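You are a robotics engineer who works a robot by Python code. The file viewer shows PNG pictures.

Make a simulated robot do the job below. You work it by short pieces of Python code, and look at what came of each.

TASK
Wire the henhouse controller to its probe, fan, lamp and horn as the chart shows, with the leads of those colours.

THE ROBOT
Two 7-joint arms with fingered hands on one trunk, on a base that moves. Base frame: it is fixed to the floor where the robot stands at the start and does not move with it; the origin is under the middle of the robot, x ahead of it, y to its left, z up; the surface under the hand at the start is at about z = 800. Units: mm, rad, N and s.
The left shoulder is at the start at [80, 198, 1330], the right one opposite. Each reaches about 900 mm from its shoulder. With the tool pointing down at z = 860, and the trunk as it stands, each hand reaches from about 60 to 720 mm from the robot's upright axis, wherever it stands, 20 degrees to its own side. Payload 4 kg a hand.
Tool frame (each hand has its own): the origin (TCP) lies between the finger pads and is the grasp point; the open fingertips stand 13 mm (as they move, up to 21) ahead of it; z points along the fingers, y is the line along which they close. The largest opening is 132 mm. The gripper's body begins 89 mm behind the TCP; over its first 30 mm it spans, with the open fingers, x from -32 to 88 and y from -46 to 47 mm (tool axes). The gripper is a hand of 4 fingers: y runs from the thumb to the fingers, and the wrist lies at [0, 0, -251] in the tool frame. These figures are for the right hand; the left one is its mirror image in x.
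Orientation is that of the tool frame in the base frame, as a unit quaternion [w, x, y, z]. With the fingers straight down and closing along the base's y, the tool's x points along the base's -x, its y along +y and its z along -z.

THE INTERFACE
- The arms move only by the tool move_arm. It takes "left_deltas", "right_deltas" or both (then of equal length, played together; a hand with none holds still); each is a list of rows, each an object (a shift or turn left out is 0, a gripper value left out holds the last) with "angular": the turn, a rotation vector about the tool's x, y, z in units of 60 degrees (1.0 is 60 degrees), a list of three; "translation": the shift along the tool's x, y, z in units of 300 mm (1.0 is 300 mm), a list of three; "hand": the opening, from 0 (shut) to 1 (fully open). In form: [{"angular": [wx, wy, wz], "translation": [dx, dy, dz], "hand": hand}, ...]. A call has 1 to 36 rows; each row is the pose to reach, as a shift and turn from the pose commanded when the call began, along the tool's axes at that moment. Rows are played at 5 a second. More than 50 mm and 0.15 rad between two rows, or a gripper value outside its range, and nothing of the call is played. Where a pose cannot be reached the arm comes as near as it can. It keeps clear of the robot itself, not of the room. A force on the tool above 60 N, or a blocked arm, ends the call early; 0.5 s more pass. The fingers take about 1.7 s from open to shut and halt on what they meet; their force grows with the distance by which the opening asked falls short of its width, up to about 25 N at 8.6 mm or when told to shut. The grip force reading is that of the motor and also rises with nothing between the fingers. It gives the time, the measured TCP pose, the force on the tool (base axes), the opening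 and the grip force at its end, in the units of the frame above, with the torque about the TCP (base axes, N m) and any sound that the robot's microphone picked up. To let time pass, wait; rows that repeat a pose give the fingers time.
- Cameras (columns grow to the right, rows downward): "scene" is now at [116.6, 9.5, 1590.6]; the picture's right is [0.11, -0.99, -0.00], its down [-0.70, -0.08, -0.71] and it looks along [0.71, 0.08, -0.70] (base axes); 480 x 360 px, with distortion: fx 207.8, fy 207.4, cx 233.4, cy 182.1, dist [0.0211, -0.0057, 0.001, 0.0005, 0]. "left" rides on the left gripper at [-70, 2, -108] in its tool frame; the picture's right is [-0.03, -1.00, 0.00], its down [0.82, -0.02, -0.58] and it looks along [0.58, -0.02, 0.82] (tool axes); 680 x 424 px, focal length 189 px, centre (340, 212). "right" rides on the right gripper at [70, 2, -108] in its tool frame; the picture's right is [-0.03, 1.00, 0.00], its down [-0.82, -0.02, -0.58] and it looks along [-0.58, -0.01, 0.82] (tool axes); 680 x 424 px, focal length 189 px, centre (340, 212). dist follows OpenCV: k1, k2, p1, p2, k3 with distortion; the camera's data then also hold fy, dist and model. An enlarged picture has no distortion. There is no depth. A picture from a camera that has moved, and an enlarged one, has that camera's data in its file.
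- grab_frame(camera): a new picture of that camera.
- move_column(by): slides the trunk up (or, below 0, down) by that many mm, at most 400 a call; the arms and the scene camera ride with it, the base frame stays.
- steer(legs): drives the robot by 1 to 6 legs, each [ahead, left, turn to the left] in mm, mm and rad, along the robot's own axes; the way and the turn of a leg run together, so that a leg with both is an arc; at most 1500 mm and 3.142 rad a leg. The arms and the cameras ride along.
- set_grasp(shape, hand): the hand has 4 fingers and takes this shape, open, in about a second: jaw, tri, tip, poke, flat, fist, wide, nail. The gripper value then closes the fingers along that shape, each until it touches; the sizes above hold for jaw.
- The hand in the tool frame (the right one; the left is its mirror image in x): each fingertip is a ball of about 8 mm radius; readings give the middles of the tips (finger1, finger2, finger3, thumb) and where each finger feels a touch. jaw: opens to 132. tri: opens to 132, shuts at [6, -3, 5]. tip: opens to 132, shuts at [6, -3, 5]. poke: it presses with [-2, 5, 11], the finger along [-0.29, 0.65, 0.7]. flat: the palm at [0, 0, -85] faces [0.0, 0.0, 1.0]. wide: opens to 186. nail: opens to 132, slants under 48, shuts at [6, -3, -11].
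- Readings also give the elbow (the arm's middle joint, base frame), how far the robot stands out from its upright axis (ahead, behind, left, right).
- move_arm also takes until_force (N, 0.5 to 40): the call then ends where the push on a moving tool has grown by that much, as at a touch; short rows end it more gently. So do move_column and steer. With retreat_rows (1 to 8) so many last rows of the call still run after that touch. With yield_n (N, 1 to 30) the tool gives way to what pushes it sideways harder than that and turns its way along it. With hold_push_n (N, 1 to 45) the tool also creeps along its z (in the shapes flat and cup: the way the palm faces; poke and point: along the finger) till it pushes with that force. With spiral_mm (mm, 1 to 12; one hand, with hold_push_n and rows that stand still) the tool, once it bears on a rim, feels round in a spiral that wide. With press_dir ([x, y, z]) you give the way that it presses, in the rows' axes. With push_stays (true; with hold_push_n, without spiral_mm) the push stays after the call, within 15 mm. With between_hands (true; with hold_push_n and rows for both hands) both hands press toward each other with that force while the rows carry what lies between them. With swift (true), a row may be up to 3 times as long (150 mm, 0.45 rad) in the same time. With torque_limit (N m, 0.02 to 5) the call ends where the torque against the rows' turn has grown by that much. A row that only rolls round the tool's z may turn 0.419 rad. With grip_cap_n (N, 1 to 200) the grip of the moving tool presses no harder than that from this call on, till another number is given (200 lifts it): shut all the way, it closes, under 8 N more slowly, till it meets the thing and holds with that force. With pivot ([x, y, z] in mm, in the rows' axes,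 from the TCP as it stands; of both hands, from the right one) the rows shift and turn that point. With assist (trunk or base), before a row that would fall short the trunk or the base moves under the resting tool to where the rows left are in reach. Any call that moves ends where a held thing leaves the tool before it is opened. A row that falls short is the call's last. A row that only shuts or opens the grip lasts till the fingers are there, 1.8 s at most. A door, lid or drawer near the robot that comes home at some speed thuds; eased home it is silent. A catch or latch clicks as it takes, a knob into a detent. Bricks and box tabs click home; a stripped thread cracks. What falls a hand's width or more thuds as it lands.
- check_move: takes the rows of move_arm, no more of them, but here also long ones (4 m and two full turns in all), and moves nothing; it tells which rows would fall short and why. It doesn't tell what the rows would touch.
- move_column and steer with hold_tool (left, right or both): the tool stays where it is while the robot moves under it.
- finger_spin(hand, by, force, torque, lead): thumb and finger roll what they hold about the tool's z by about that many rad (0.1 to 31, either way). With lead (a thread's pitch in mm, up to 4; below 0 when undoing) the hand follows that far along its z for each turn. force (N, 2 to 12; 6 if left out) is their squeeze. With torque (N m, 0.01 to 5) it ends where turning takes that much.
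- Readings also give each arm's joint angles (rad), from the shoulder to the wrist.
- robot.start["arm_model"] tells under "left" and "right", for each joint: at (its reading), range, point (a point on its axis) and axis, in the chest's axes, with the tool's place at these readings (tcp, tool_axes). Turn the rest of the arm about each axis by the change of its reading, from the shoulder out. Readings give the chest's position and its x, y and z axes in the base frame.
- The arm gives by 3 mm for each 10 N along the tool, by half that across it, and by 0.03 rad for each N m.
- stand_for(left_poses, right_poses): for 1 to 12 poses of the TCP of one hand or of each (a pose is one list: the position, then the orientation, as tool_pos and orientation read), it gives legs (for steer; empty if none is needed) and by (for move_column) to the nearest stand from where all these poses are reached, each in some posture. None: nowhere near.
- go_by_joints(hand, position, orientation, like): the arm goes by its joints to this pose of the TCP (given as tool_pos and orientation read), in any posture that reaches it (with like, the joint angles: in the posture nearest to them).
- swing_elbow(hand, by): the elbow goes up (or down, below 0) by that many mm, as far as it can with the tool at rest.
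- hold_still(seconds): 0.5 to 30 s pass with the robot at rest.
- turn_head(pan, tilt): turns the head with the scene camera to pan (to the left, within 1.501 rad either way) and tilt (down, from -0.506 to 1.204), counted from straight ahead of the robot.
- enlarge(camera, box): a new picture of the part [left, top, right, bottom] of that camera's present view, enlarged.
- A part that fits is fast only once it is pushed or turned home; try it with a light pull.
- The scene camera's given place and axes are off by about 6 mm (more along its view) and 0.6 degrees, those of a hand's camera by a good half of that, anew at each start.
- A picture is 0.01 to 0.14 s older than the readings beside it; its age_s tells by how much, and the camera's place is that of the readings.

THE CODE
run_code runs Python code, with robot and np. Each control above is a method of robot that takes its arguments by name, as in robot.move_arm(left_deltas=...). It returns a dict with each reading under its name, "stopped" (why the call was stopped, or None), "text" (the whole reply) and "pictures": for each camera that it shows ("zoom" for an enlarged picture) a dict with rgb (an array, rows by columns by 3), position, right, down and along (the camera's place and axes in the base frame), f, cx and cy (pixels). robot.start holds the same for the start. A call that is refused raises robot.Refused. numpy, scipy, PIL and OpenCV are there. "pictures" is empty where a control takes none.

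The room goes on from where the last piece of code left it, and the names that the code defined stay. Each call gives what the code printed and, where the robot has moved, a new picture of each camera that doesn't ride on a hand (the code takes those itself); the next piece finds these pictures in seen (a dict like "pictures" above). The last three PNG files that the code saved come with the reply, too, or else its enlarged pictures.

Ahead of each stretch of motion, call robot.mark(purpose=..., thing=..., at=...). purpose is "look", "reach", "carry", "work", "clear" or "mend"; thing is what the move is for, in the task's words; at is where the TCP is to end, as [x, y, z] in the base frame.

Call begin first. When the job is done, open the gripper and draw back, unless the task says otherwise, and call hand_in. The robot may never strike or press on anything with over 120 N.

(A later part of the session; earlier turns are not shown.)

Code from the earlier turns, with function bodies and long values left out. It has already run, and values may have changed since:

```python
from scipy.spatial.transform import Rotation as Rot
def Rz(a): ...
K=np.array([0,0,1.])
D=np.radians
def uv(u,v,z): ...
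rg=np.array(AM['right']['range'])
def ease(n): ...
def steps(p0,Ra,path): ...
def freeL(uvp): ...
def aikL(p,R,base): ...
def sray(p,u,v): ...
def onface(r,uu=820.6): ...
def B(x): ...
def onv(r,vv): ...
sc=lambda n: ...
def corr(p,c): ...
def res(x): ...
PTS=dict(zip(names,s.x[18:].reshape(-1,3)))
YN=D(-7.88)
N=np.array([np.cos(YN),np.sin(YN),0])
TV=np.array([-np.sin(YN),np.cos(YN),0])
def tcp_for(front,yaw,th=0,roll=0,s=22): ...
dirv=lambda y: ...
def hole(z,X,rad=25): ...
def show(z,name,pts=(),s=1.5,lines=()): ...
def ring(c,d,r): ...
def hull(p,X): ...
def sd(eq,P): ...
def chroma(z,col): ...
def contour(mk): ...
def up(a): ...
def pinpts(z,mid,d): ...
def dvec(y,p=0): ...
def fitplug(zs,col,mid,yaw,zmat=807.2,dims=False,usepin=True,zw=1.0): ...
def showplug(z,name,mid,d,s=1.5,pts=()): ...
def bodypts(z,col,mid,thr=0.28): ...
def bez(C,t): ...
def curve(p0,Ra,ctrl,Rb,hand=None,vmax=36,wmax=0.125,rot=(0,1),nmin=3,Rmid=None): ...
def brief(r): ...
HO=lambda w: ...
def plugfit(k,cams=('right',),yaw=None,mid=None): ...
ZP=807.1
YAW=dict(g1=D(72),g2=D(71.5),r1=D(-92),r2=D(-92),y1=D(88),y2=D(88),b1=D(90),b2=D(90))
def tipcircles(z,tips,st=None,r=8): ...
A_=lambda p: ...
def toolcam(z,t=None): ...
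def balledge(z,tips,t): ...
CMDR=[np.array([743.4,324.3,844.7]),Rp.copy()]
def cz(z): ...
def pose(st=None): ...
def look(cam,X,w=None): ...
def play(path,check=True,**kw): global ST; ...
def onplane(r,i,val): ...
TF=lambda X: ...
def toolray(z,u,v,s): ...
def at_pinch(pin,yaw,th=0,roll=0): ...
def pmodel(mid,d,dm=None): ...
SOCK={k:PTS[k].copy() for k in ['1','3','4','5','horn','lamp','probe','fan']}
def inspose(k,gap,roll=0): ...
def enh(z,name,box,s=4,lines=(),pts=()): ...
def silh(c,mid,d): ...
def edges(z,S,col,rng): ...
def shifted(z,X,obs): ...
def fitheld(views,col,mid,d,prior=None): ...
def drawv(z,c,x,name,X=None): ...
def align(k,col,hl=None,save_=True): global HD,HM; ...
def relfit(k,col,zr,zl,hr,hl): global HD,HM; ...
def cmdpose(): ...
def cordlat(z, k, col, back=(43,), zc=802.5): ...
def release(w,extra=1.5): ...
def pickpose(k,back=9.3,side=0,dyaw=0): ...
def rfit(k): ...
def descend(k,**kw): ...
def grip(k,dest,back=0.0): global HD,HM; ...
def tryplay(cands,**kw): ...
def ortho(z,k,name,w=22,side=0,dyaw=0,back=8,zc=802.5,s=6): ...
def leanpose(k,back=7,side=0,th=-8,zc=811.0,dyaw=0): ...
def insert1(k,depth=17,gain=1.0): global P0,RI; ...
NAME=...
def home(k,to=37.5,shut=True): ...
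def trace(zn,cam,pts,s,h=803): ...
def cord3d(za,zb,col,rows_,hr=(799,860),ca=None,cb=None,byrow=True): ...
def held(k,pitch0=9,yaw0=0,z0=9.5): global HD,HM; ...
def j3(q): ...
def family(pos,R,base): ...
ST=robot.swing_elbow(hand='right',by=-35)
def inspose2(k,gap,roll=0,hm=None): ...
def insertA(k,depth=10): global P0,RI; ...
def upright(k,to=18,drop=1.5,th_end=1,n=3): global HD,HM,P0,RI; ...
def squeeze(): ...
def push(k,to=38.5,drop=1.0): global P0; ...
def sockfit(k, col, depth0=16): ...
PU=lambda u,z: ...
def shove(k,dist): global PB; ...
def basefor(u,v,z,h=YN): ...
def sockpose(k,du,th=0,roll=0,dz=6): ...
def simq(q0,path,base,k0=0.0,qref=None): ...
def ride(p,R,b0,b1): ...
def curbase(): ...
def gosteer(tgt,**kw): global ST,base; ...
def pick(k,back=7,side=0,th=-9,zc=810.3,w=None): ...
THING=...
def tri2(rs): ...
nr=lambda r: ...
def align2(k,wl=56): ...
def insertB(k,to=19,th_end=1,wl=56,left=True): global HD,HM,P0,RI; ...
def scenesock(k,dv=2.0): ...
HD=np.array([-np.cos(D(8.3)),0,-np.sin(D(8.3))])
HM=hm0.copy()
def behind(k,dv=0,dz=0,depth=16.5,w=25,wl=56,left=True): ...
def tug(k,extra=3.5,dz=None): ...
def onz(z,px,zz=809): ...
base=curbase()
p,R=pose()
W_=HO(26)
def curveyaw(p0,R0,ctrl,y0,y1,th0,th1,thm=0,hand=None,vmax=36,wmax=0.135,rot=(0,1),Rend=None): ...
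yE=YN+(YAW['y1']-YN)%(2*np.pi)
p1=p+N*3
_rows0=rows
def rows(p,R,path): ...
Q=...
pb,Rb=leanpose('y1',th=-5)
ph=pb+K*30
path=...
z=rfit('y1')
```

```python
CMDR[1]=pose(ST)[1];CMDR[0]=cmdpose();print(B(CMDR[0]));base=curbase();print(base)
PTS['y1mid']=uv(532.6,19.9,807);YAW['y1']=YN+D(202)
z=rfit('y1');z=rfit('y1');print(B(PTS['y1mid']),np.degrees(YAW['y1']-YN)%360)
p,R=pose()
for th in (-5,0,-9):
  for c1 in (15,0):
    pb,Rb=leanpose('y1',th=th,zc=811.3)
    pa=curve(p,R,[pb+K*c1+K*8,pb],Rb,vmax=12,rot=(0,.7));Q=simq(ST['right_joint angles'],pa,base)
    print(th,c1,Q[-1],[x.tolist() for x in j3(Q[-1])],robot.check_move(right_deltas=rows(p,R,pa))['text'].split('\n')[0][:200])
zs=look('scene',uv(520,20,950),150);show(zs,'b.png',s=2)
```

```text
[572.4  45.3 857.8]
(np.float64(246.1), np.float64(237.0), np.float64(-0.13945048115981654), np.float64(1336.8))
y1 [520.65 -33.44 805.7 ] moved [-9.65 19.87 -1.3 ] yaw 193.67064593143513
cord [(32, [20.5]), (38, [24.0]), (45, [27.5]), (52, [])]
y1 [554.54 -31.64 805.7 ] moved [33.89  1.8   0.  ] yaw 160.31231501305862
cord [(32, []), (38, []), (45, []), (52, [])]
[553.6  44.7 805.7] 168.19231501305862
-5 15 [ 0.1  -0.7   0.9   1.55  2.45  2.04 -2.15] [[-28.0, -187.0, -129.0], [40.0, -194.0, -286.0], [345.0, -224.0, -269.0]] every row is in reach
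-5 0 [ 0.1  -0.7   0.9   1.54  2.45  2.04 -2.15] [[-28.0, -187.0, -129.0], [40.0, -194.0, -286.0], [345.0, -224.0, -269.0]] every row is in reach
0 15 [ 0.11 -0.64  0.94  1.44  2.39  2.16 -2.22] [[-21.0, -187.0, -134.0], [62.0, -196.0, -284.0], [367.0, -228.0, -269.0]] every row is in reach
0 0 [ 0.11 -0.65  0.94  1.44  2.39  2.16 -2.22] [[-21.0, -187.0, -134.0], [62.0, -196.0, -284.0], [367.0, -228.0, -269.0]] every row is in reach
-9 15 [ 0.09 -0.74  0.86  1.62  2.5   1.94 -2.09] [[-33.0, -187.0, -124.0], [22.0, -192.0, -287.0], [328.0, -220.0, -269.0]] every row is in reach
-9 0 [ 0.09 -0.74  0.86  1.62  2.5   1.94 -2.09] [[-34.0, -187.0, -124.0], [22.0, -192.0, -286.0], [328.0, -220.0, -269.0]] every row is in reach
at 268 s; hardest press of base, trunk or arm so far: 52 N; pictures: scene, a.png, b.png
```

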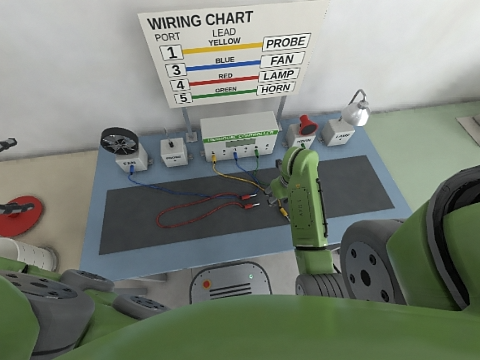

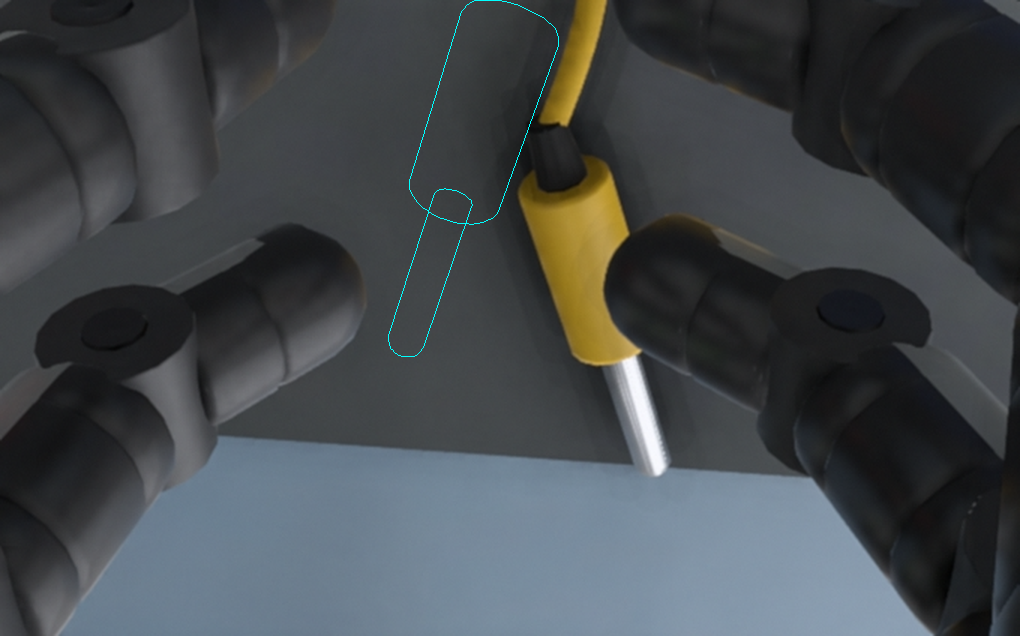

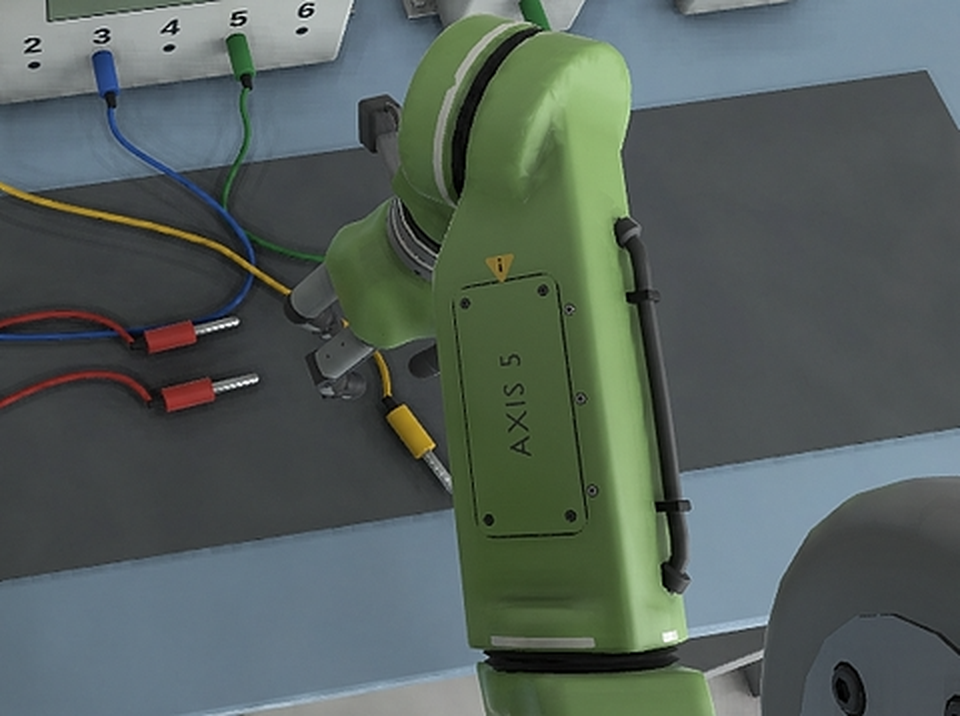

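```python
a=onz(z,np.array([563,180])/1.5,805.7);b=onz(z,np.array([654,463])/1.5,805.7);d=(b-a)/np.linalg.norm(b-a);print(np.linalg.norm(b-a))
PTS['y1mid']=(a+15*d+b-42*d)/2;YAW['y1']=np.arctan2(d[1],d[0]);print(B(PTS['y1mid']),np.degrees(YAW['y1']-YN)%360)
showplug(z,'a.png',PTS['y1mid'],d)
zs=look('scene',PTS['y1mid'],80);m=PTS['y1mid'].copy();m[2]=ZP;x=fitplug([zs],'y',m,YAW['y1'],zmat=ZP,zw=5);print(B(x[:3]),np.degrees(x[3]-YN)%360);showplug(zs,'b.png',x[:3],dvec(x[3]))
for th in (-5,0,-9):
  for c1 in (15,0):
    pb,Rb=leanpose('y1',th=th,zc=811.3)
    pa=curve(p,R,[pb+K*c1+K*18,pb],Rb,vmax=12,rot=(0,.7));Q=simq(ST['right_joint angles'],pa,base)
    print(th,c1,Q[-1],[x.tolist() for x in j3(Q[-1])],robot.check_move(right_deltas=rows(p,R,pa))['text'].split('\n')[0][:200])
```

```text
58.423685439189256
[529.4  25.9 805.7] 202.15597495438377
[533.5  22.3 807.1] 202.06731956951404
-5 15 [ 0.18 -0.83  0.98  1.55  2.53  2.   -2.79] [[-42.0, -176.0, -114.0], [19.0, -187.0, -274.0], [321.0, -241.0, -269.0]] every row is in reach
-5 0 [ 0.18 -0.82  0.98  1.55  2.53  2.   -2.79] [[-42.0, -176.0, -114.0], [19.0, -187.0, -274.0], [321.0, -241.0, -269.0]] every row is in reach
0 15 [ 0.13 -0.78  1.03  1.45  2.42  2.1  -2.81] [[-38.0, -182.0, -119.0], [37.0, -192.0, -273.0], [342.0, -232.0, -269.0]] every row is in reach
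0 0 [ 0.13 -0.78  1.03  1.45  2.42  2.1  -2.81] [[-38.0, -182.0, -119.0], [37.0, -192.0, -273.0], [342.0, -232.0, -269.0]] every row is in reach
-9 15 [ 0.22 -0.86  0.94  1.62  2.61  1.92 -2.79] [[-45.0, -170.0, -110.0], [5.0, -181.0, -274.0], [304.0, -248.0, -269.0]] every row is in reach
-9 0 [ 0.22 -0.86  0.94  1.62  2.61  1.92 -2.79] [[-45.0, -170.0, -110.0], [5.0, -181.0, -274.0], [304.0, -248.0, -269.0]] every row is in reach
at 268 s; hardest press of base, trunk or arm so far: 52 N; pictures: scene, a.png, b.png
```

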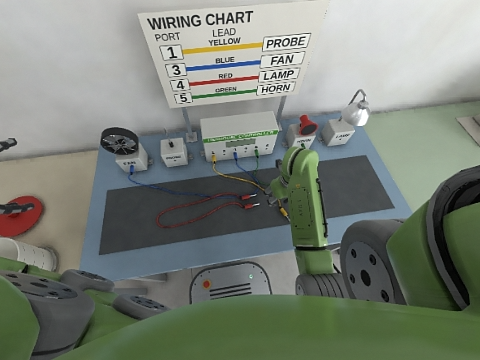

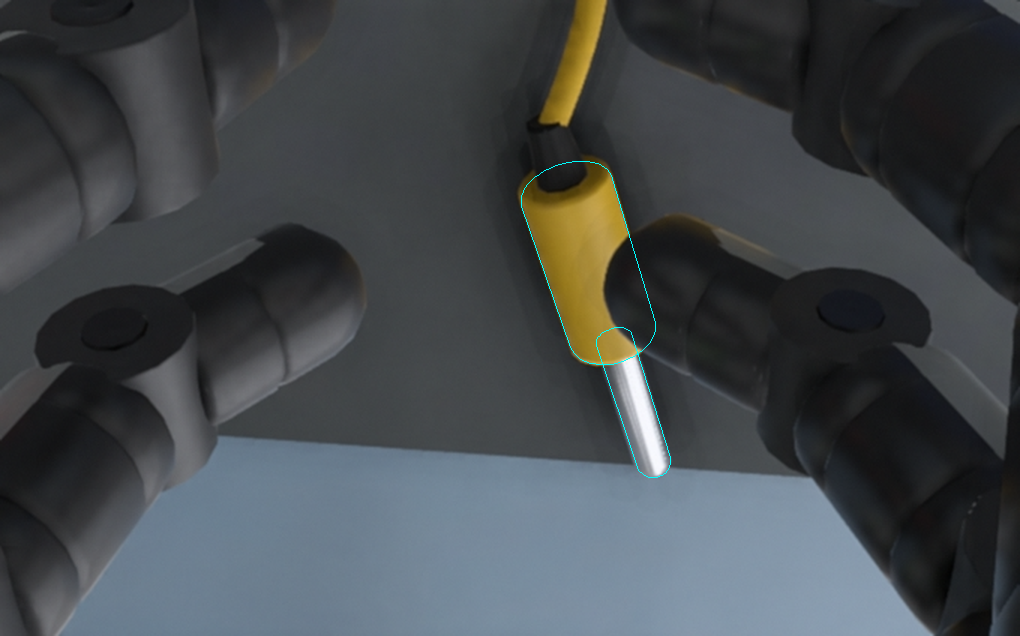

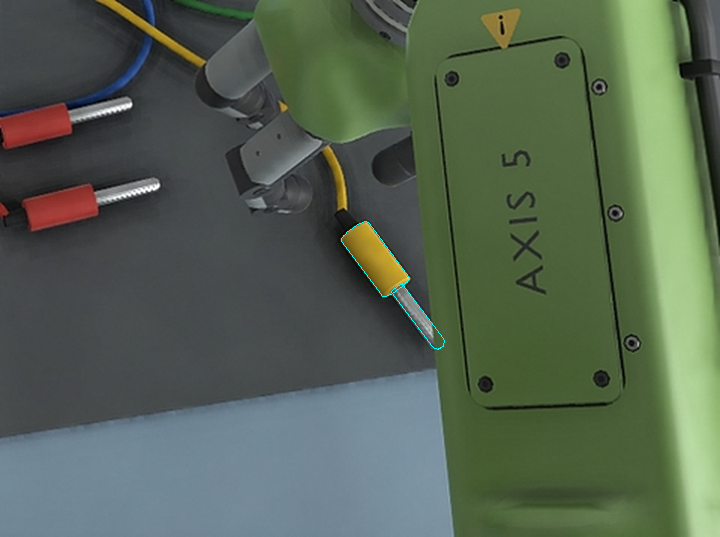

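```python
pb,Rb=leanpose('y1',th=-5,zc=811.3)
robot.mark(purpose='reach',thing=THING['y1'],at=pb.tolist())
ST=robot.swing_elbow(hand='right',by=-30);brief(ST);print(j3(ST['right_joint angles']))
CMDR[0]=cmdpose();p,R=pose();print(B(p),Rot.from_matrix(R.T@pose(ST)[1]).as_rotvec(degrees=True))
pa=curve(p,R,[pb+K*30,pb],Rb,vmax=12,rot=(0,.7));Q=simq(ST['right_joint angles'],pa,base)
print(Q[-1],[x.tolist() for x in j3(Q[-1])],robot.check_move(right_deltas=rows(p,R,pa))['text'].split('\n')[0][:200])
z=look('right',PTS['y1mid'],150);showplug(z,'a.png',PTS['y1mid'],dvec(YAW['y1']))
```

```text
t 268.6 stopped None tcp [573.6 -35.9 856.8] uvz [573.1  43.1 856.8] F [0.6, 0.1, 0.1] T [0.03, 0.0, -0.02] w 26.5 gf 0.1
right_fingertips: [[17.6, 21.1, 5.4], [-17.5, 21.0, 5.5], [-17.9, -22.2, 5.5], [18.9, -21.0, 5.7]]
right_joint angles: [0.106, -0.771, 1.093, 1.501, 2.36, 2.236, -2.592]
hardest press of base, trunk or arm so far: 52 N
stops so far: 2
(array([ -37., -185., -120.]), array([  50., -194., -268.]), array([ 352., -227., -227.]))
[572.4  45.3 857.8] [0. 0. 0.]
[ 0.18 -0.83  0.98  1.55  2.53  2.   -2.79] [[-42.0, -176.0, -114.0], [19.0, -187.0, -274.0], [321.0, -241.0, -269.0]] every row is in reach
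at 269 s; hardest press of base, trunk or arm so far: 52 N; pictures: scene, a.png
```

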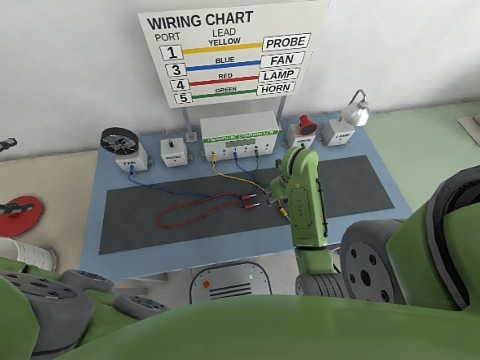

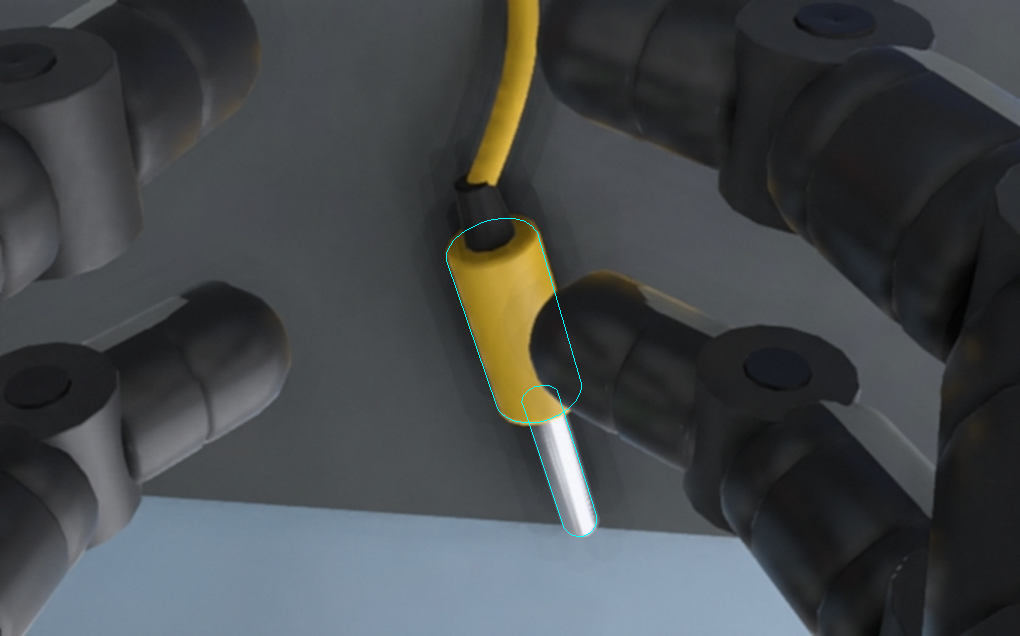

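```python
p,R=pose()
def ck(path): return robot.check_move(right_deltas=rows(*pose(),path))['text'].split('\n')[0][:230]
print('spin',ck([(p,Rz(D(a))@R,None) for a in range(1,25)]))
print('back',ck([(p,Rz(D(-a))@R,None) for a in range(1,25)]))
print('in',ck([(p-N*a*2,R,None) for a in range(1,25)]))
print('right',ck([(p-TV*a*2,R,None) for a in range(1,25)]))
print('down',ck([(p-K*a*2,R,None) for a in range(1,20)]))
for th in (0,-5,-9):
    pb,Rb=leanpose('y1',th=th,zc=811.3);pa=curve(p,R,[pb+K*30,pb],Rb,vmax=2.2,wmax=.03,rot=(0,.7));print(th,len(pa),ck(pa[:36]))
```

```text
spin every row is in reach
back every row is in reach
in every row is in reach
right every row is in reach
down every row is in reach
0 26 every row is in reach
-5 25 every row is in reach
-9 25 every row is in reach
at 269 s; hardest press of base, trunk or arm so far: 52 N; pictures: scene
```

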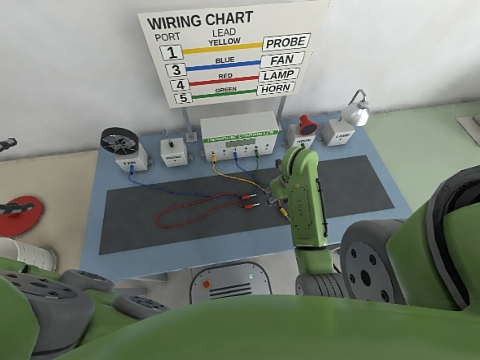

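```python
pb,Rb=leanpose('y1',th=-7,zc=811.3)
robot.mark(purpose='reach',thing=THING['y1'],at=pb.tolist())
play(curve(p,R,[pb+K*34,pb+K*20,pb],Rb,vmax=11,rot=(0,.6)))
print(j3(ST['right_joint angles']))
z=look('right',PTS['y1mid'],150);showplug(z,'a.png',PTS['y1mid'],dvec(YAW['y1']))
if ST['stopped']: CMDR[1]=pose(ST)[1];CMDR[0]=cmdpose()
```

```text
t 269.9 stopped stopped in row 3 (right hand): the arm was blocked (arm near the robot's body); the commanded pose is now the measured one tcp [568.6 -37.4 856.7] uvz [568.4  40.9 856.7] F [0.6, 0.1, -0.4] T [0.01, -0.03, -0.01] w 26.5 gf 0.1
right_fingertips: [[17.6, 21.1, 5.4], [-17.5, 21.0, 5.5], [-17.9, -22.2, 5.5], [18.9, -21.0, 5.7]]
right_joint angles: [0.124, -0.791, 1.087, 1.52, 2.377, 2.217, -2.623]
hardest press of base, trunk or arm so far: 52 N
stops so far: 3
stopped in row 3 (right hand): the arm was blocked (arm near the robot's body); the commanded pose is now the measured one
meas-cmd [17.16  3.51 38.24] [-0.62 -4.16 13.8 ]
(array([ -40., -183., -118.]), array([  43., -193., -268.]), array([ 346., -231., -229.]))
at 270 s; hardest press of base, trunk or arm so far: 52 N; pictures: scene, a.png
```

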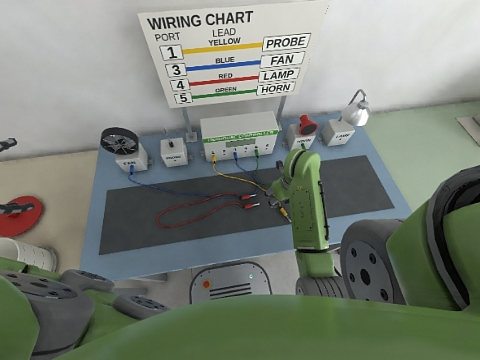

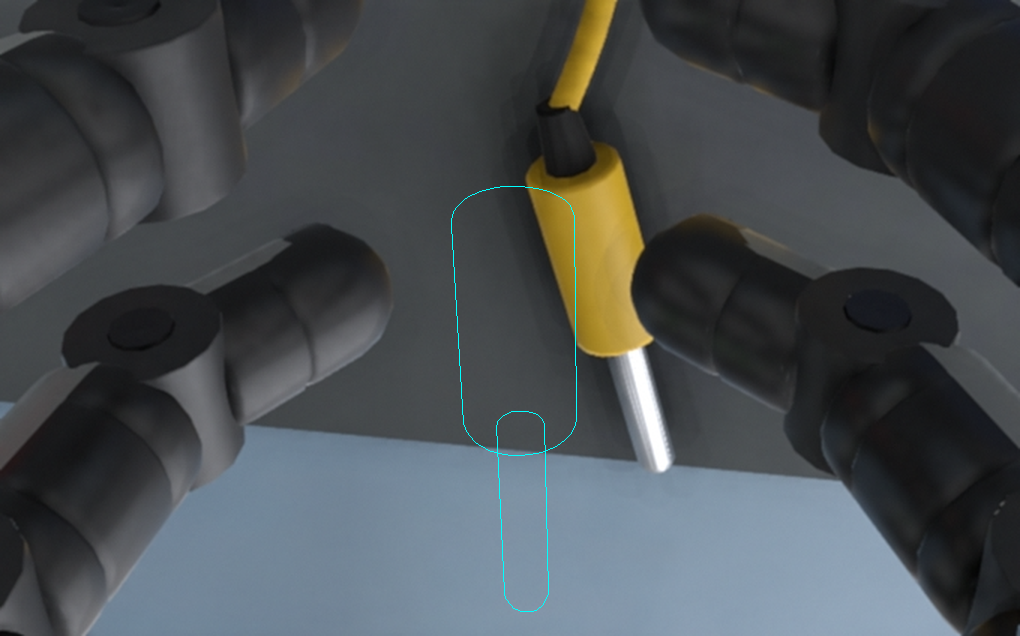

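```python
S4=basefor(170,195,base[3],base[2]);p,R=pose()
q4=simq(ST['right_joint angles'],[(p,R,0)]*3,S4)[-1];Q=simq(q4,curve(p,R,[pb+K*30,pb],Rb),S4);print(Q[-1],j3(Q[-1]))
robot.mark(purpose='mend',thing=THING['y1'],at=p.tolist())
b=curbase();d=Rz(b[2]).T@np.array([S4[0]-b[0],S4[1]-b[1],0])
ST=robot.steer(legs=[[float(d[0]),float(d[1]),0.0]],hold_tool='right');brief(ST);base=curbase()
CMDR[1]=pose(ST)[1];CMDR[0]=cmdpose();print(B(CMDR[0]),B(np.array([base[0],base[1],base[3]])),base[2])
z=look('right',PTS['y1mid'],150);showplug(z,'a.png',PTS['y1mid'],dvec(YAW['y1']))
```

```text
[-0.1  -0.69  0.93  1.49  2.52  1.98 -2.51] (array([ -27., -208., -130.]), array([  48., -200., -284.]), array([ 354., -171., -269.]))
t 272.4 stopped None tcp [569.2 -33.5 855.7] uvz [568.4  44.9 855.7] F [0.7, 0.2, 0.3] T [-0.02, -0.03, -0.02] w 26.5 gf 0.1
right_fingertips: [[17.6, 21.1, 5.4], [-17.5, 21.0, 5.5], [-17.9, -22.2, 5.5], [18.9, -21.0, 5.7]]
right_joint angles: [-0.131, -0.613, 1.047, 1.403, 2.347, 2.244, -2.389]
hardest press of base, trunk or arm so far: 52 N
stops so far: 3
[567.9  45.2 856. ] [ 170.1  198.3 1335.7] -0.13935145127798582
at 272 s; hardest press of base, trunk or arm so far: 52 N; pictures: scene, a.png
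```

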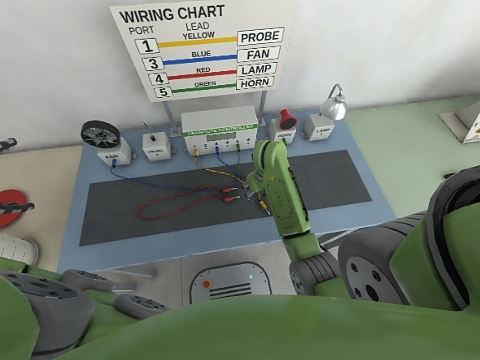

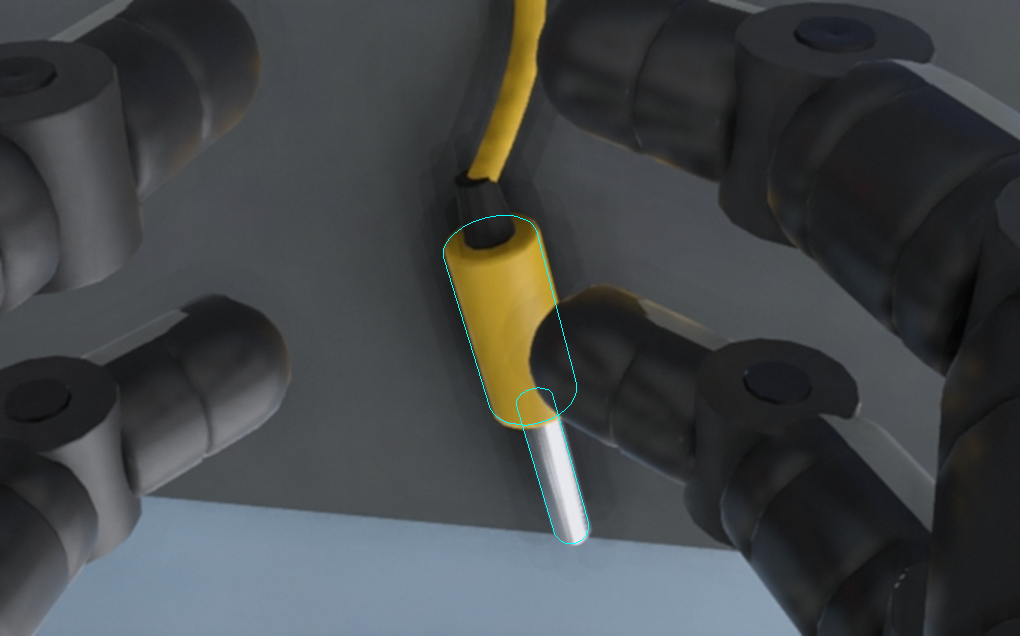

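```python
p,R=pose();pb,Rb=leanpose('y1',th=-8,zc=811.0,side=.3)
robot.mark(purpose='reach',thing=THING['y1'],at=pb.tolist())
play(curve(p,R,[pb+K*34,pb+K*20,pb],Rb,vmax=11,rot=(0,.6)))
print(j3(ST['right_joint angles']))
if ST['stopped']: CMDR[1]=pose(ST)[1];CMDR[0]=cmdpose()
z=look('right',PTS['y1mid'],150);showplug(z,'a.png',PTS['y1mid'],dvec(YAW['y1']))
```

```text
t 273.6 stopped None tcp [550.9 -41.1 818.6] uvz [551.3  34.8 818.6] F [0.1, -1.0, 2.5] T [-0.05, 0.06, 0.02] w 26.7 gf 0.0
right_fingertips: [[17.6, 21.1, 5.4], [-17.5, 21.0, 5.5], [-17.9, -22.2, 5.5], [18.9, -21.0, 5.7]]
right_touch: [-, [-21.8, 19.8, 13.5], [-22.6, -21.6, 14.3], -]
right_joint angles: [-0.075, -0.7, 0.925, 1.517, 2.545, 1.963, -2.52]
hardest press of base, trunk or arm so far: 52 N
stops so far: 3
meas-cmd [-0.49  0.13  0.14] [ 0.03 -0.02  0.11]
(array([ -29., -206., -128.]), array([  44., -200., -284.]), array([ 350., -177., -267.]))
at 274 s; hardest press of base, trunk or arm so far: 52 N; pictures: scene, a.png
```

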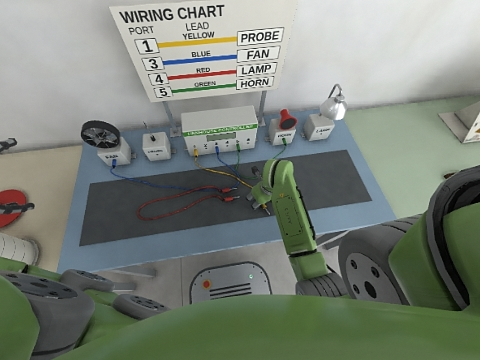

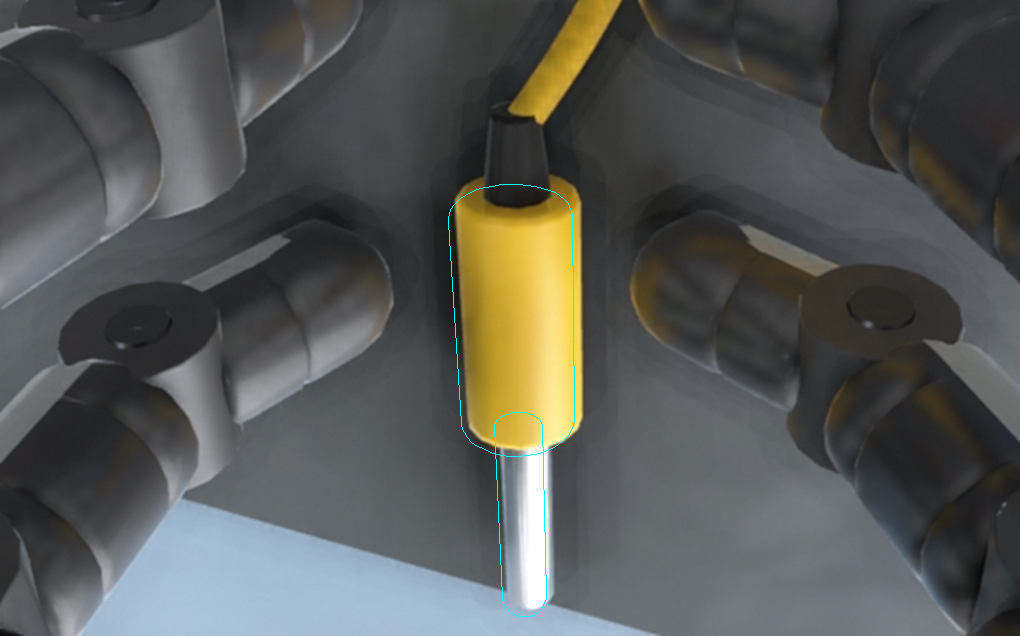

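```python
p,R=pose();p=p+K*1.6+R[:,1]*.8;play([(p,R,HO(18)),(p,R,HO(5))],check=False);z=held('y1',pitch0=8)
```

```text
t 278.8 stopped None tcp [552.8 -43.2 820.3] uvz [553.5  33.  820.3] F [-0.3, -0.2, 3.1] T [-0.02, 0.08, 0.0] w 15.7 gf 24.8
right_fingertips: [[18.0, 2.3, -1.1], [-17.9, 9.6, 2.0], [-18.1, -10.7, 2.1], [20.0, -7.5, 0.3]]
right_touch: [-, [-16.9, 6.2, 8.7], [-17.9, -6.6, 7.5], -]
right_joint angles: [-0.072, -0.698, 0.929, 1.515, 2.543, 1.969, -2.525]
hardest press of base, trunk or arm so far: 52 N
stops so far: 3
meas-cmd [ 1.21 -1.2   0.24] [0.01 0.09 0.23]
fit med 0.5 [61]
held [-30.78   6.41  12.91] rel yaw -36.2 pitch 7.4 tip px [-95.98 210.83]
at 280 s; hardest press of base, trunk or arm so far: 52 N; pictures: scene, a.png
```

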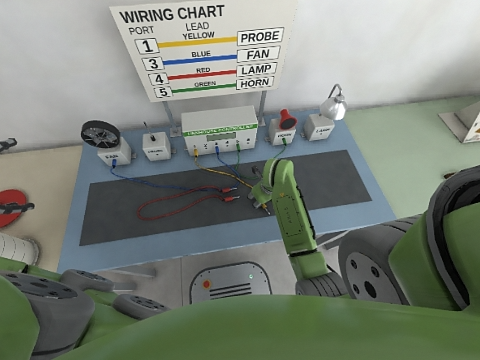

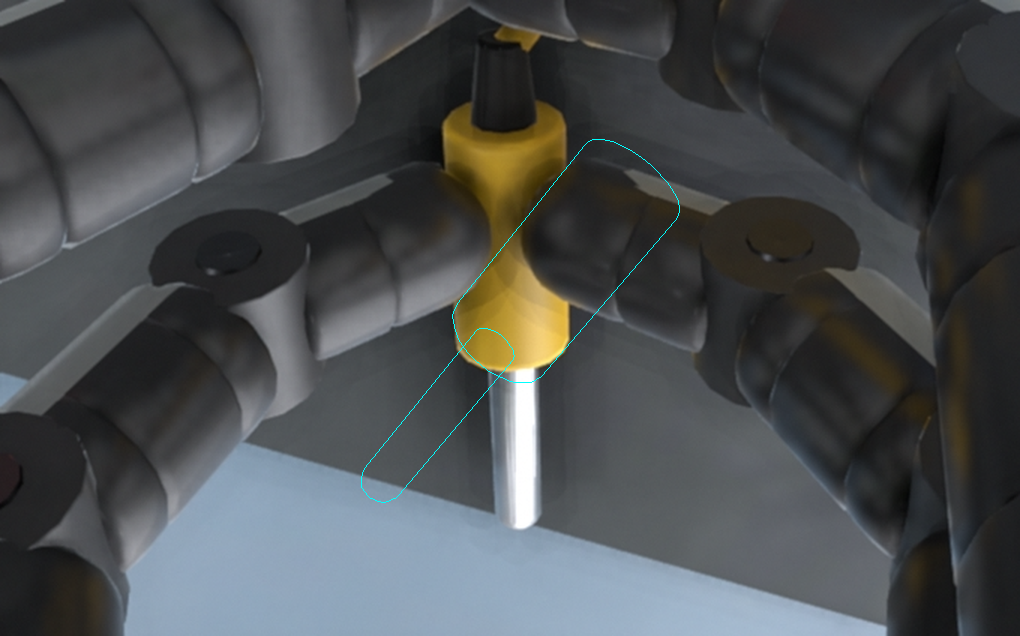

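```python
robot.mark(purpose='mend',thing=THING['y1'],at=p.tolist())
play([(p,R,HO(25))],check=False);z=look('right',PTS['y1mid'],150);showplug(z,'b.png',PTS['y1mid'],dvec(YAW['y1']))
```

```text
t 282.6 stopped None tcp [551.8 -42.5 820.2] uvz [552.4  33.6 820.2] F [0.5, -1.0, 0.7] T [-0.06, 0.03, -0.01] w 26.2 gf 0.1
right_mean force: [0.11, 0.01, 1.36]
right_fingertips: [[18.1, 21.2, 5.3], [-18.6, 20.7, 5.3], [-18.3, -21.0, 4.8], [18.2, -21.7, 5.5]]
right_touch: [-, [-23.6, 20.5, 14.5], [-23.5, -19.5, 14.4], -]
right_joint angles: [-0.075, -0.698, 0.925, 1.517, 2.545, 1.965, -2.52]
hardest press of base, trunk or arm so far: 52 N
stops so far: 3
meas-cmd [ 0.21 -0.5   0.14] [0.02 0.09 0.11]
at 283 s; hardest press of base, trunk or arm so far: 52 N; pictures: scene, b.png
```

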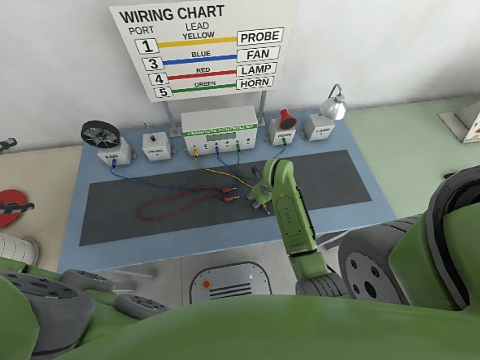

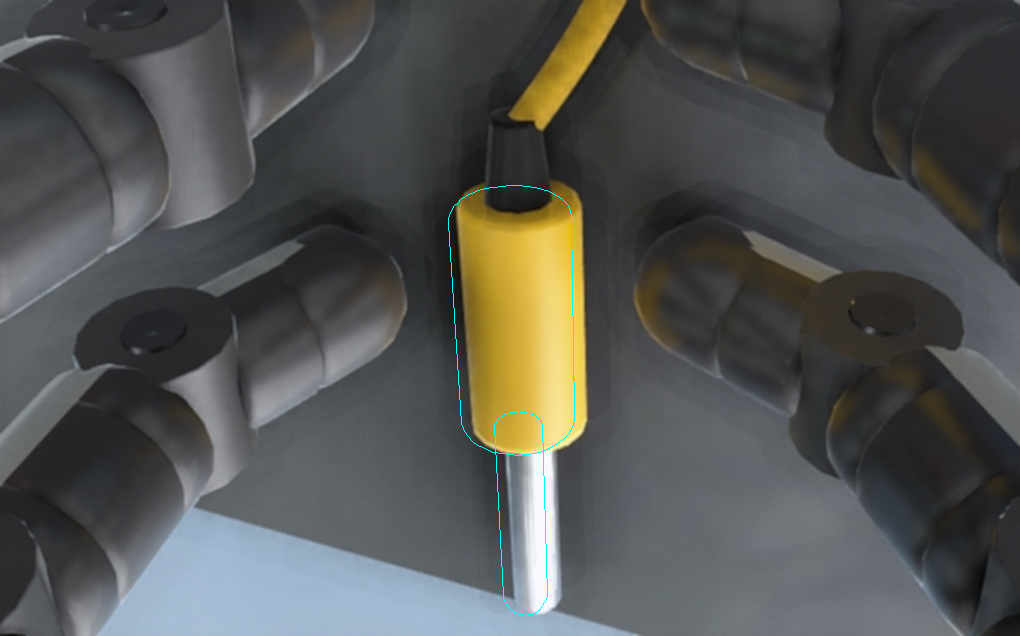

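```python
p=p+K*1.3;play([(p,R,None),(p,R,None)],check=False)
if 'right_touch' not in ST or ST['right_touch'] in (None,'') or all(t in (None,'-') for t in ST['right_touch']):
    play([(p,R,HO(5))],check=False);z=held('y1',pitch0=8)
else: print(repr(ST['right_touch']))
```

```text
t 283.3 stopped None tcp [551.5 -41.7 820. ] uvz [552.   34.3 820. ] F [0.3, 0.6, 0.4] T [-0.02, 0.01, 0.0] w 26.1 gf 0.1
right_fingertips: [[18.1, 21.2, 5.3], [-18.1, 20.2, 5.0], [-18.3, -21.0, 4.8], [18.2, -21.7, 5.5]]
right_joint angles: [-0.079, -0.702, 0.927, 1.518, 2.543, 1.967, -2.519]
hardest press of base, trunk or arm so far: 52 N
stops so far: 3
meas-cmd [-0.09  0.3  -1.36] [0.02 0.09 0.11]
t 284.6 stopped None tcp [551.6 -41.8 819.9] uvz [552.1  34.2 819.9] F [-0.7, -0.4, 0.1] T [0.05, 0.01, 0.02] w 8.0 gf 8.5
right_mean force: [0.22, -0.03, 0.04]
right_fingertips: [[18.0, 5.1, 1.8], [-17.0, 11.4, 3.3], [-17.3, -12.3, 4.1], [18.3, -6.1, 2.8]]
right_touch: [-, [-19.2, 6.1, 4.8], [-18.8, -6.3, 6.5], -]
right_joint angles: [-0.077, -0.7, 0.927, 1.518, 2.543, 1.965, -2.519]
hardest press of base, trunk or arm so far: 52 N
stops so far: 3
meas-cmd [ 0.01  0.2  -1.46] [0.12 0.11 0.23]
fit med 0.41 [165]
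held [-24.19  -0.21   9.96] rel yaw 0.4 pitch 7.6 tip px [  2.88 231.95]
at 285 s; hardest press of base, trunk or arm so far: 52 N; pictures: scene, a.png
```

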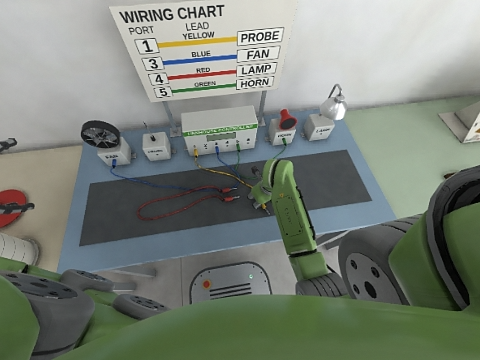

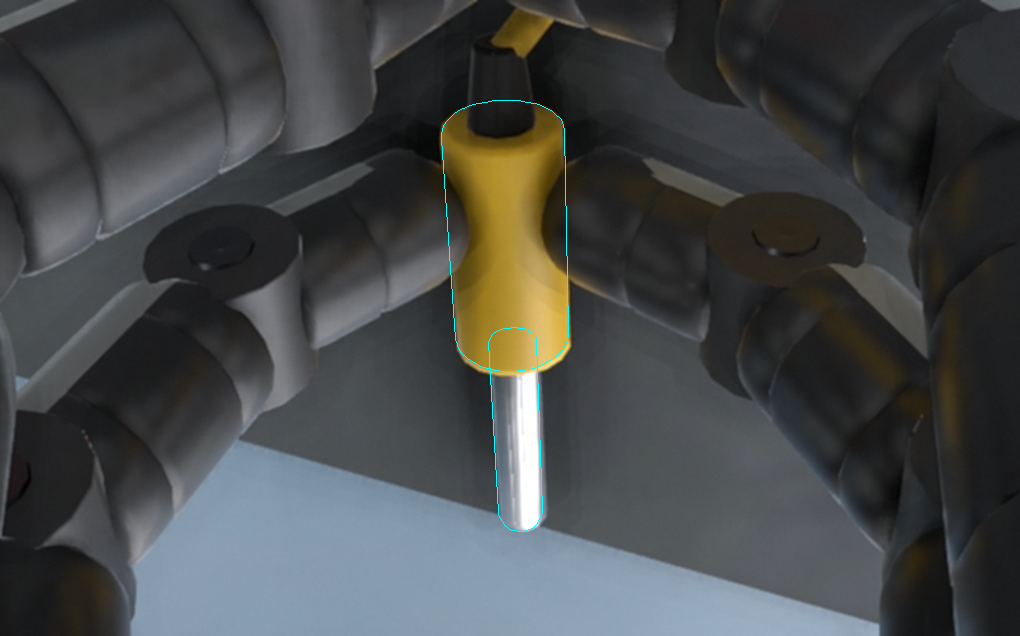

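```python
p,R=pose();pl=uv(595,65,880)
robot.mark(purpose='carry',thing=NAME['probe'],at=pl.tolist())
path=[(p+K*4,R,None)]+curveyaw(p+K*4,R,[p+K*55+uv(6,4,0),pl],YN+D(202),YN+D(150),D(-8),D(-4),D(-6),vmax=20,wmax=.11,rot=(.25,1))
Q=simq(ST['right_joint angles'],path,base);print([j3(q)[0].tolist() for q in Q[::2]],np.minimum(Q-rg[:,0],rg[:,1]-Q).min())
play(path);z=held('y1',pitch0=8)
```

```text
[[-30.0, -206.0, -128.0], [-30.0, -208.0, -127.0], [-26.0, -211.0, -131.0], [-19.0, -214.0, -135.0], [-11.0, -215.0, -141.0], [-2.0, -215.0, -146.0]] 0.3330028632642503
t 287.5 stopped None tcp [599.2 -17.5 878.7] uvz [595.9  64.8 878.7] F [-0.2, 0.2, 0.6] T [0.02, -0.01, 0.01] w 6.0 gf 0.1
right_fingertips: [[17.1, 11.0, 4.9], [-18.3, 11.6, 4.7], [-18.3, -12.1, 5.2], [18.0, -10.3, 5.5]]
right_touch: [-, [-18.8, 6.1, 7.3], [-19.5, -6.1, 7.2], -]
right_joint angles: [-0.218, -0.469, 1.007, 1.379, 2.194, 2.384, -1.745]
hardest press of base, trunk or arm so far: 52 N
stops so far: 3
meas-cmd [ 0.91 -0.31 -1.3 ] [-0.29 -0.27 -0.08]
fit med 0.29 [167]
held [-22.75   0.2    8.89] rel yaw 1.1 pitch 8.0 tip px [  7.38 232.36]
at 288 s; hardest press of base, trunk or arm so far: 52 N; pictures: scene, a.png
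```

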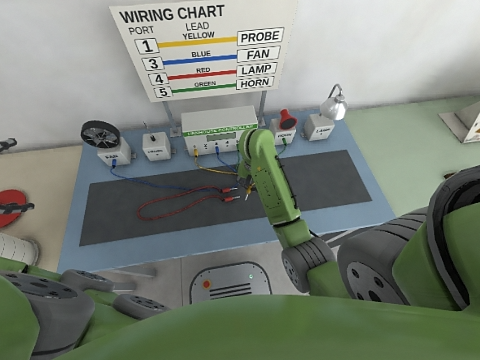

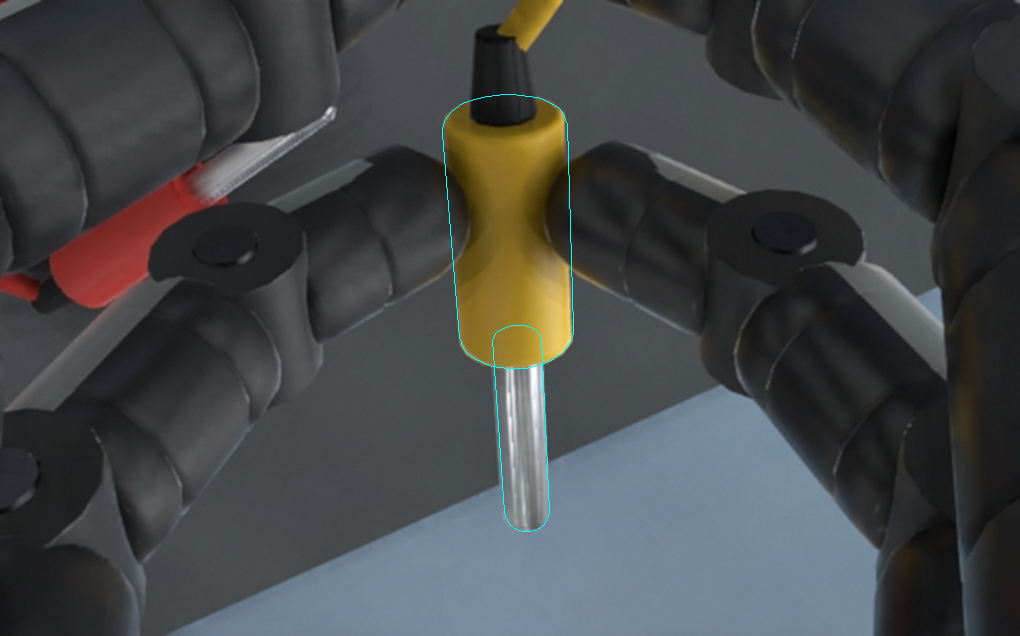

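```python
S5=basefor(202,295,base[3],YN)
robot.mark(purpose='carry',thing=NAME['probe'],at=ride(*pose(),base,S5)[0].tolist())
gosteer(S5)
Xp=scenesock('probe');SOCK['probe']=uv(803,Xp@TV+2.5,843.5)
pT,RT=inspose2('probe',12);p,R=pose()
dy=np.arctan2(HD[1],np.hypot(HD[0],HD[2]))
path=curveyaw(p,R,[uv(665,240,888),uv(690,370,885),pT-N*22+K*18-TV*5,pT],YN+D(150),YN-dy,D(-4),D(-8),D(-1),vmax=32,wmax=.13,rot=(0,.92),Rend=RT)
Q=simq(ST['right_joint angles'],path,base);print(len(path),steps(p,R,path))
for (a_,Rr,_),q in list(zip(path,Q))[::2]+[(path[-1],Q[-1])]: print(B(a_),B(a_+Rr@(HM+HD*44.8)),q,np.minimum(q-rg[:,0],rg[:,1]-q).min().round(2))
z=look('scene',uv(660,230,810),200);show(z,'c.png',s=2)
```

```text
t 289.5 stopped None tcp [644.2  77.1 879.5] uvz [627.5 164.7 879.5] F [-0.2, 0.1, -0.2] T [0.0, 0.01, -0.01] w 5.4 gf 0.0
right_fingertips: [[17.1, 11.0, 4.9], [-17.6, 11.8, 4.7], [-17.8, -11.9, 6.3], [18.0, -10.3, 5.5]]
right_touch: [-, [-19.1, 6.1, 7.2], [-19.3, -6.5, 8.3], -]
right_joint angles: [-0.218, -0.471, 1.007, 1.382, 2.196, 2.382, -1.745]
hardest press of base, trunk or arm so far: 52 N
stops so far: 3
base [ 202.8  298.7 1335.8] -0.13571687335001112 cmd [628.  164.7 879.3] ridden [627.7 166.8 878.7] rot [-0.3  -0.26 -0.08]
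probe scene [804.3 413.  845. ] old [803.6 415.2 843.4]
23 (np.float64(18.00684590974629), 0.13395110459121495)
[635.4 181.  880.9] [579.9 218.2 874.2] [-0.25 -0.42  0.99  1.35  2.18  2.41 -1.64] 0.46
[647.2 211.6 882.8] [599.9 259.  877.2] [-0.32 -0.31  0.94  1.29  2.15  2.45 -1.41] 0.41
[657.1 241.  883.7] [621.4 297.7 879.1] [-0.37 -0.2   0.87  1.25  2.14  2.49 -1.16] 0.38
[665.7 269.4 883.8] [644.7 333.1 879.9] [-0.42 -0.09  0.78  1.23  2.14  2.5  -0.87] 0.36
[673.5 296.3 883.2] [669.4 363.2 879.6] [-0.47  0.02  0.68  1.22  2.15  2.5  -0.56] 0.36
[680.5 321.2 881.9] [694.2 386.9 878.2] [-0.51  0.13  0.58  1.2   2.16  2.48 -0.24] 0.38
[687.1 343.9 880.1] [717.6 403.6 875.7] [-0.54  0.23  0.48  1.17  2.17  2.46  0.07] 0.4
[693.3 364.  877.6] [738.2 413.6 872.2] [-0.57  0.34  0.39  1.13  2.19  2.44  0.38] 0.42
[699.3 381.2 874.5] [755.  418.  867.6] [-0.59  0.45  0.29  1.07  2.23  2.4   0.68] 0.46
[705.3 395.3 870.7] [767.9 418.1 862.1] [-0.59  0.56  0.2   1.01  2.29  2.36  0.96] 0.51
[711.9 406.3 865.9] [777.6 415.5 855.4] [-0.59  0.66  0.12  0.93  2.36  2.29  1.22] 0.5
[724.9 415.7 855.5] [791.  415.5 843.5] [-0.58  0.79  0.01  0.81  2.48  2.15  1.44] 0.38
[724.9 415.7 855.5] [791.  415.5 843.5] [-0.58  0.79  0.01  0.81  2.48  2.15  1.44] 0.38
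at 290 s; hardest press of base, trunk or arm so far: 52 N; pictures: scene, c.png
```

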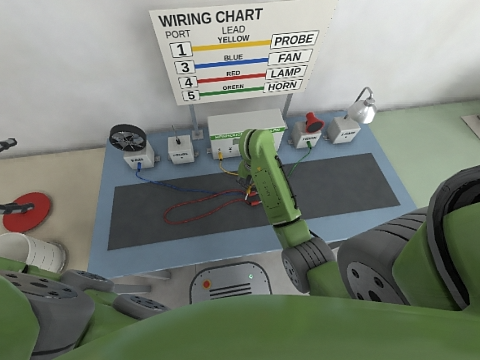

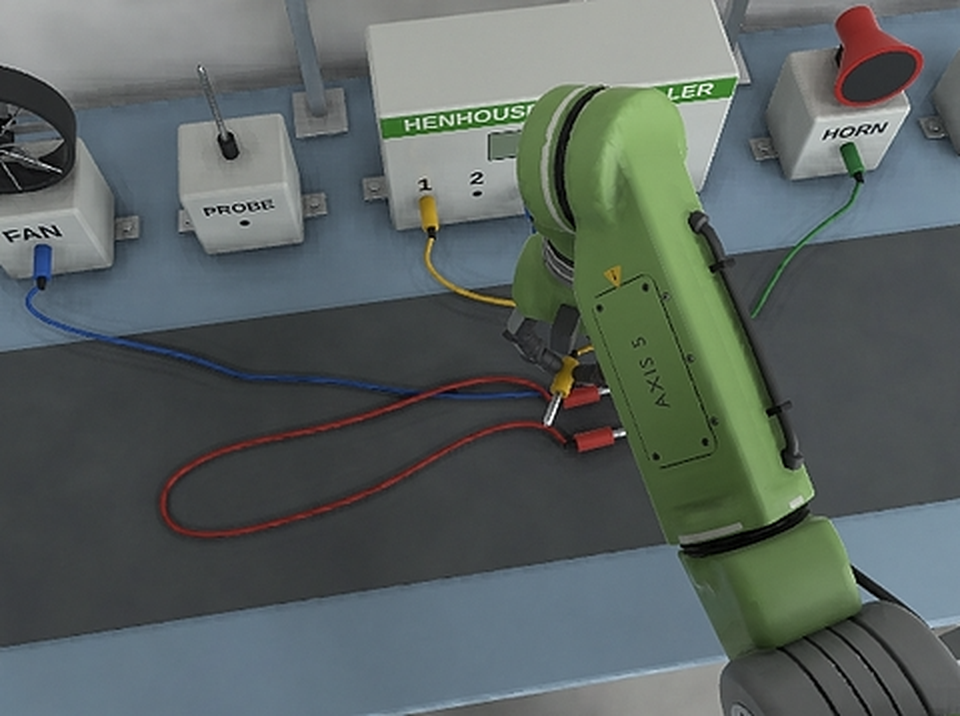

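```python
robot.mark(purpose='carry',thing=NAME['probe'],at=pT.tolist())
play(path)
z=held('y1',pitch0=8);zr,zl,hr,hl=align2('probe',64)
```

```text
t 294.9 stopped None tcp [774.1 313.3 854.2] uvz [723.8 416.5 854.2] F [0.1, 0.3, 0.1] T [-0.03, 0.0, -0.02] w 5.5 gf 0.0
right_fingertips: [[17.1, 11.0, 4.9], [-17.6, 11.8, 4.7], [-18.8, -10.9, 5.2], [18.0, -10.3, 5.5]]
right_joint angles: [-0.585, 0.787, 0.021, 0.805, 2.48, 2.142, 1.44]
hardest press of base, trunk or arm so far: 52 N
stops so far: 3
meas-cmd [-0.96  0.86 -1.26] [ 0.07  0.08 -0.14]
fit med 0.02 [32]
held [-11.68   4.56  10.29] rel yaw -34.8 pitch 8.1 tip px [-111.94  158.48]
holes x1.5 [518.3  484.37] [624.67 244.89]
at 295 s; hardest press of base, trunk or arm so far: 52 N; pictures: scene, a.png, b.png
```

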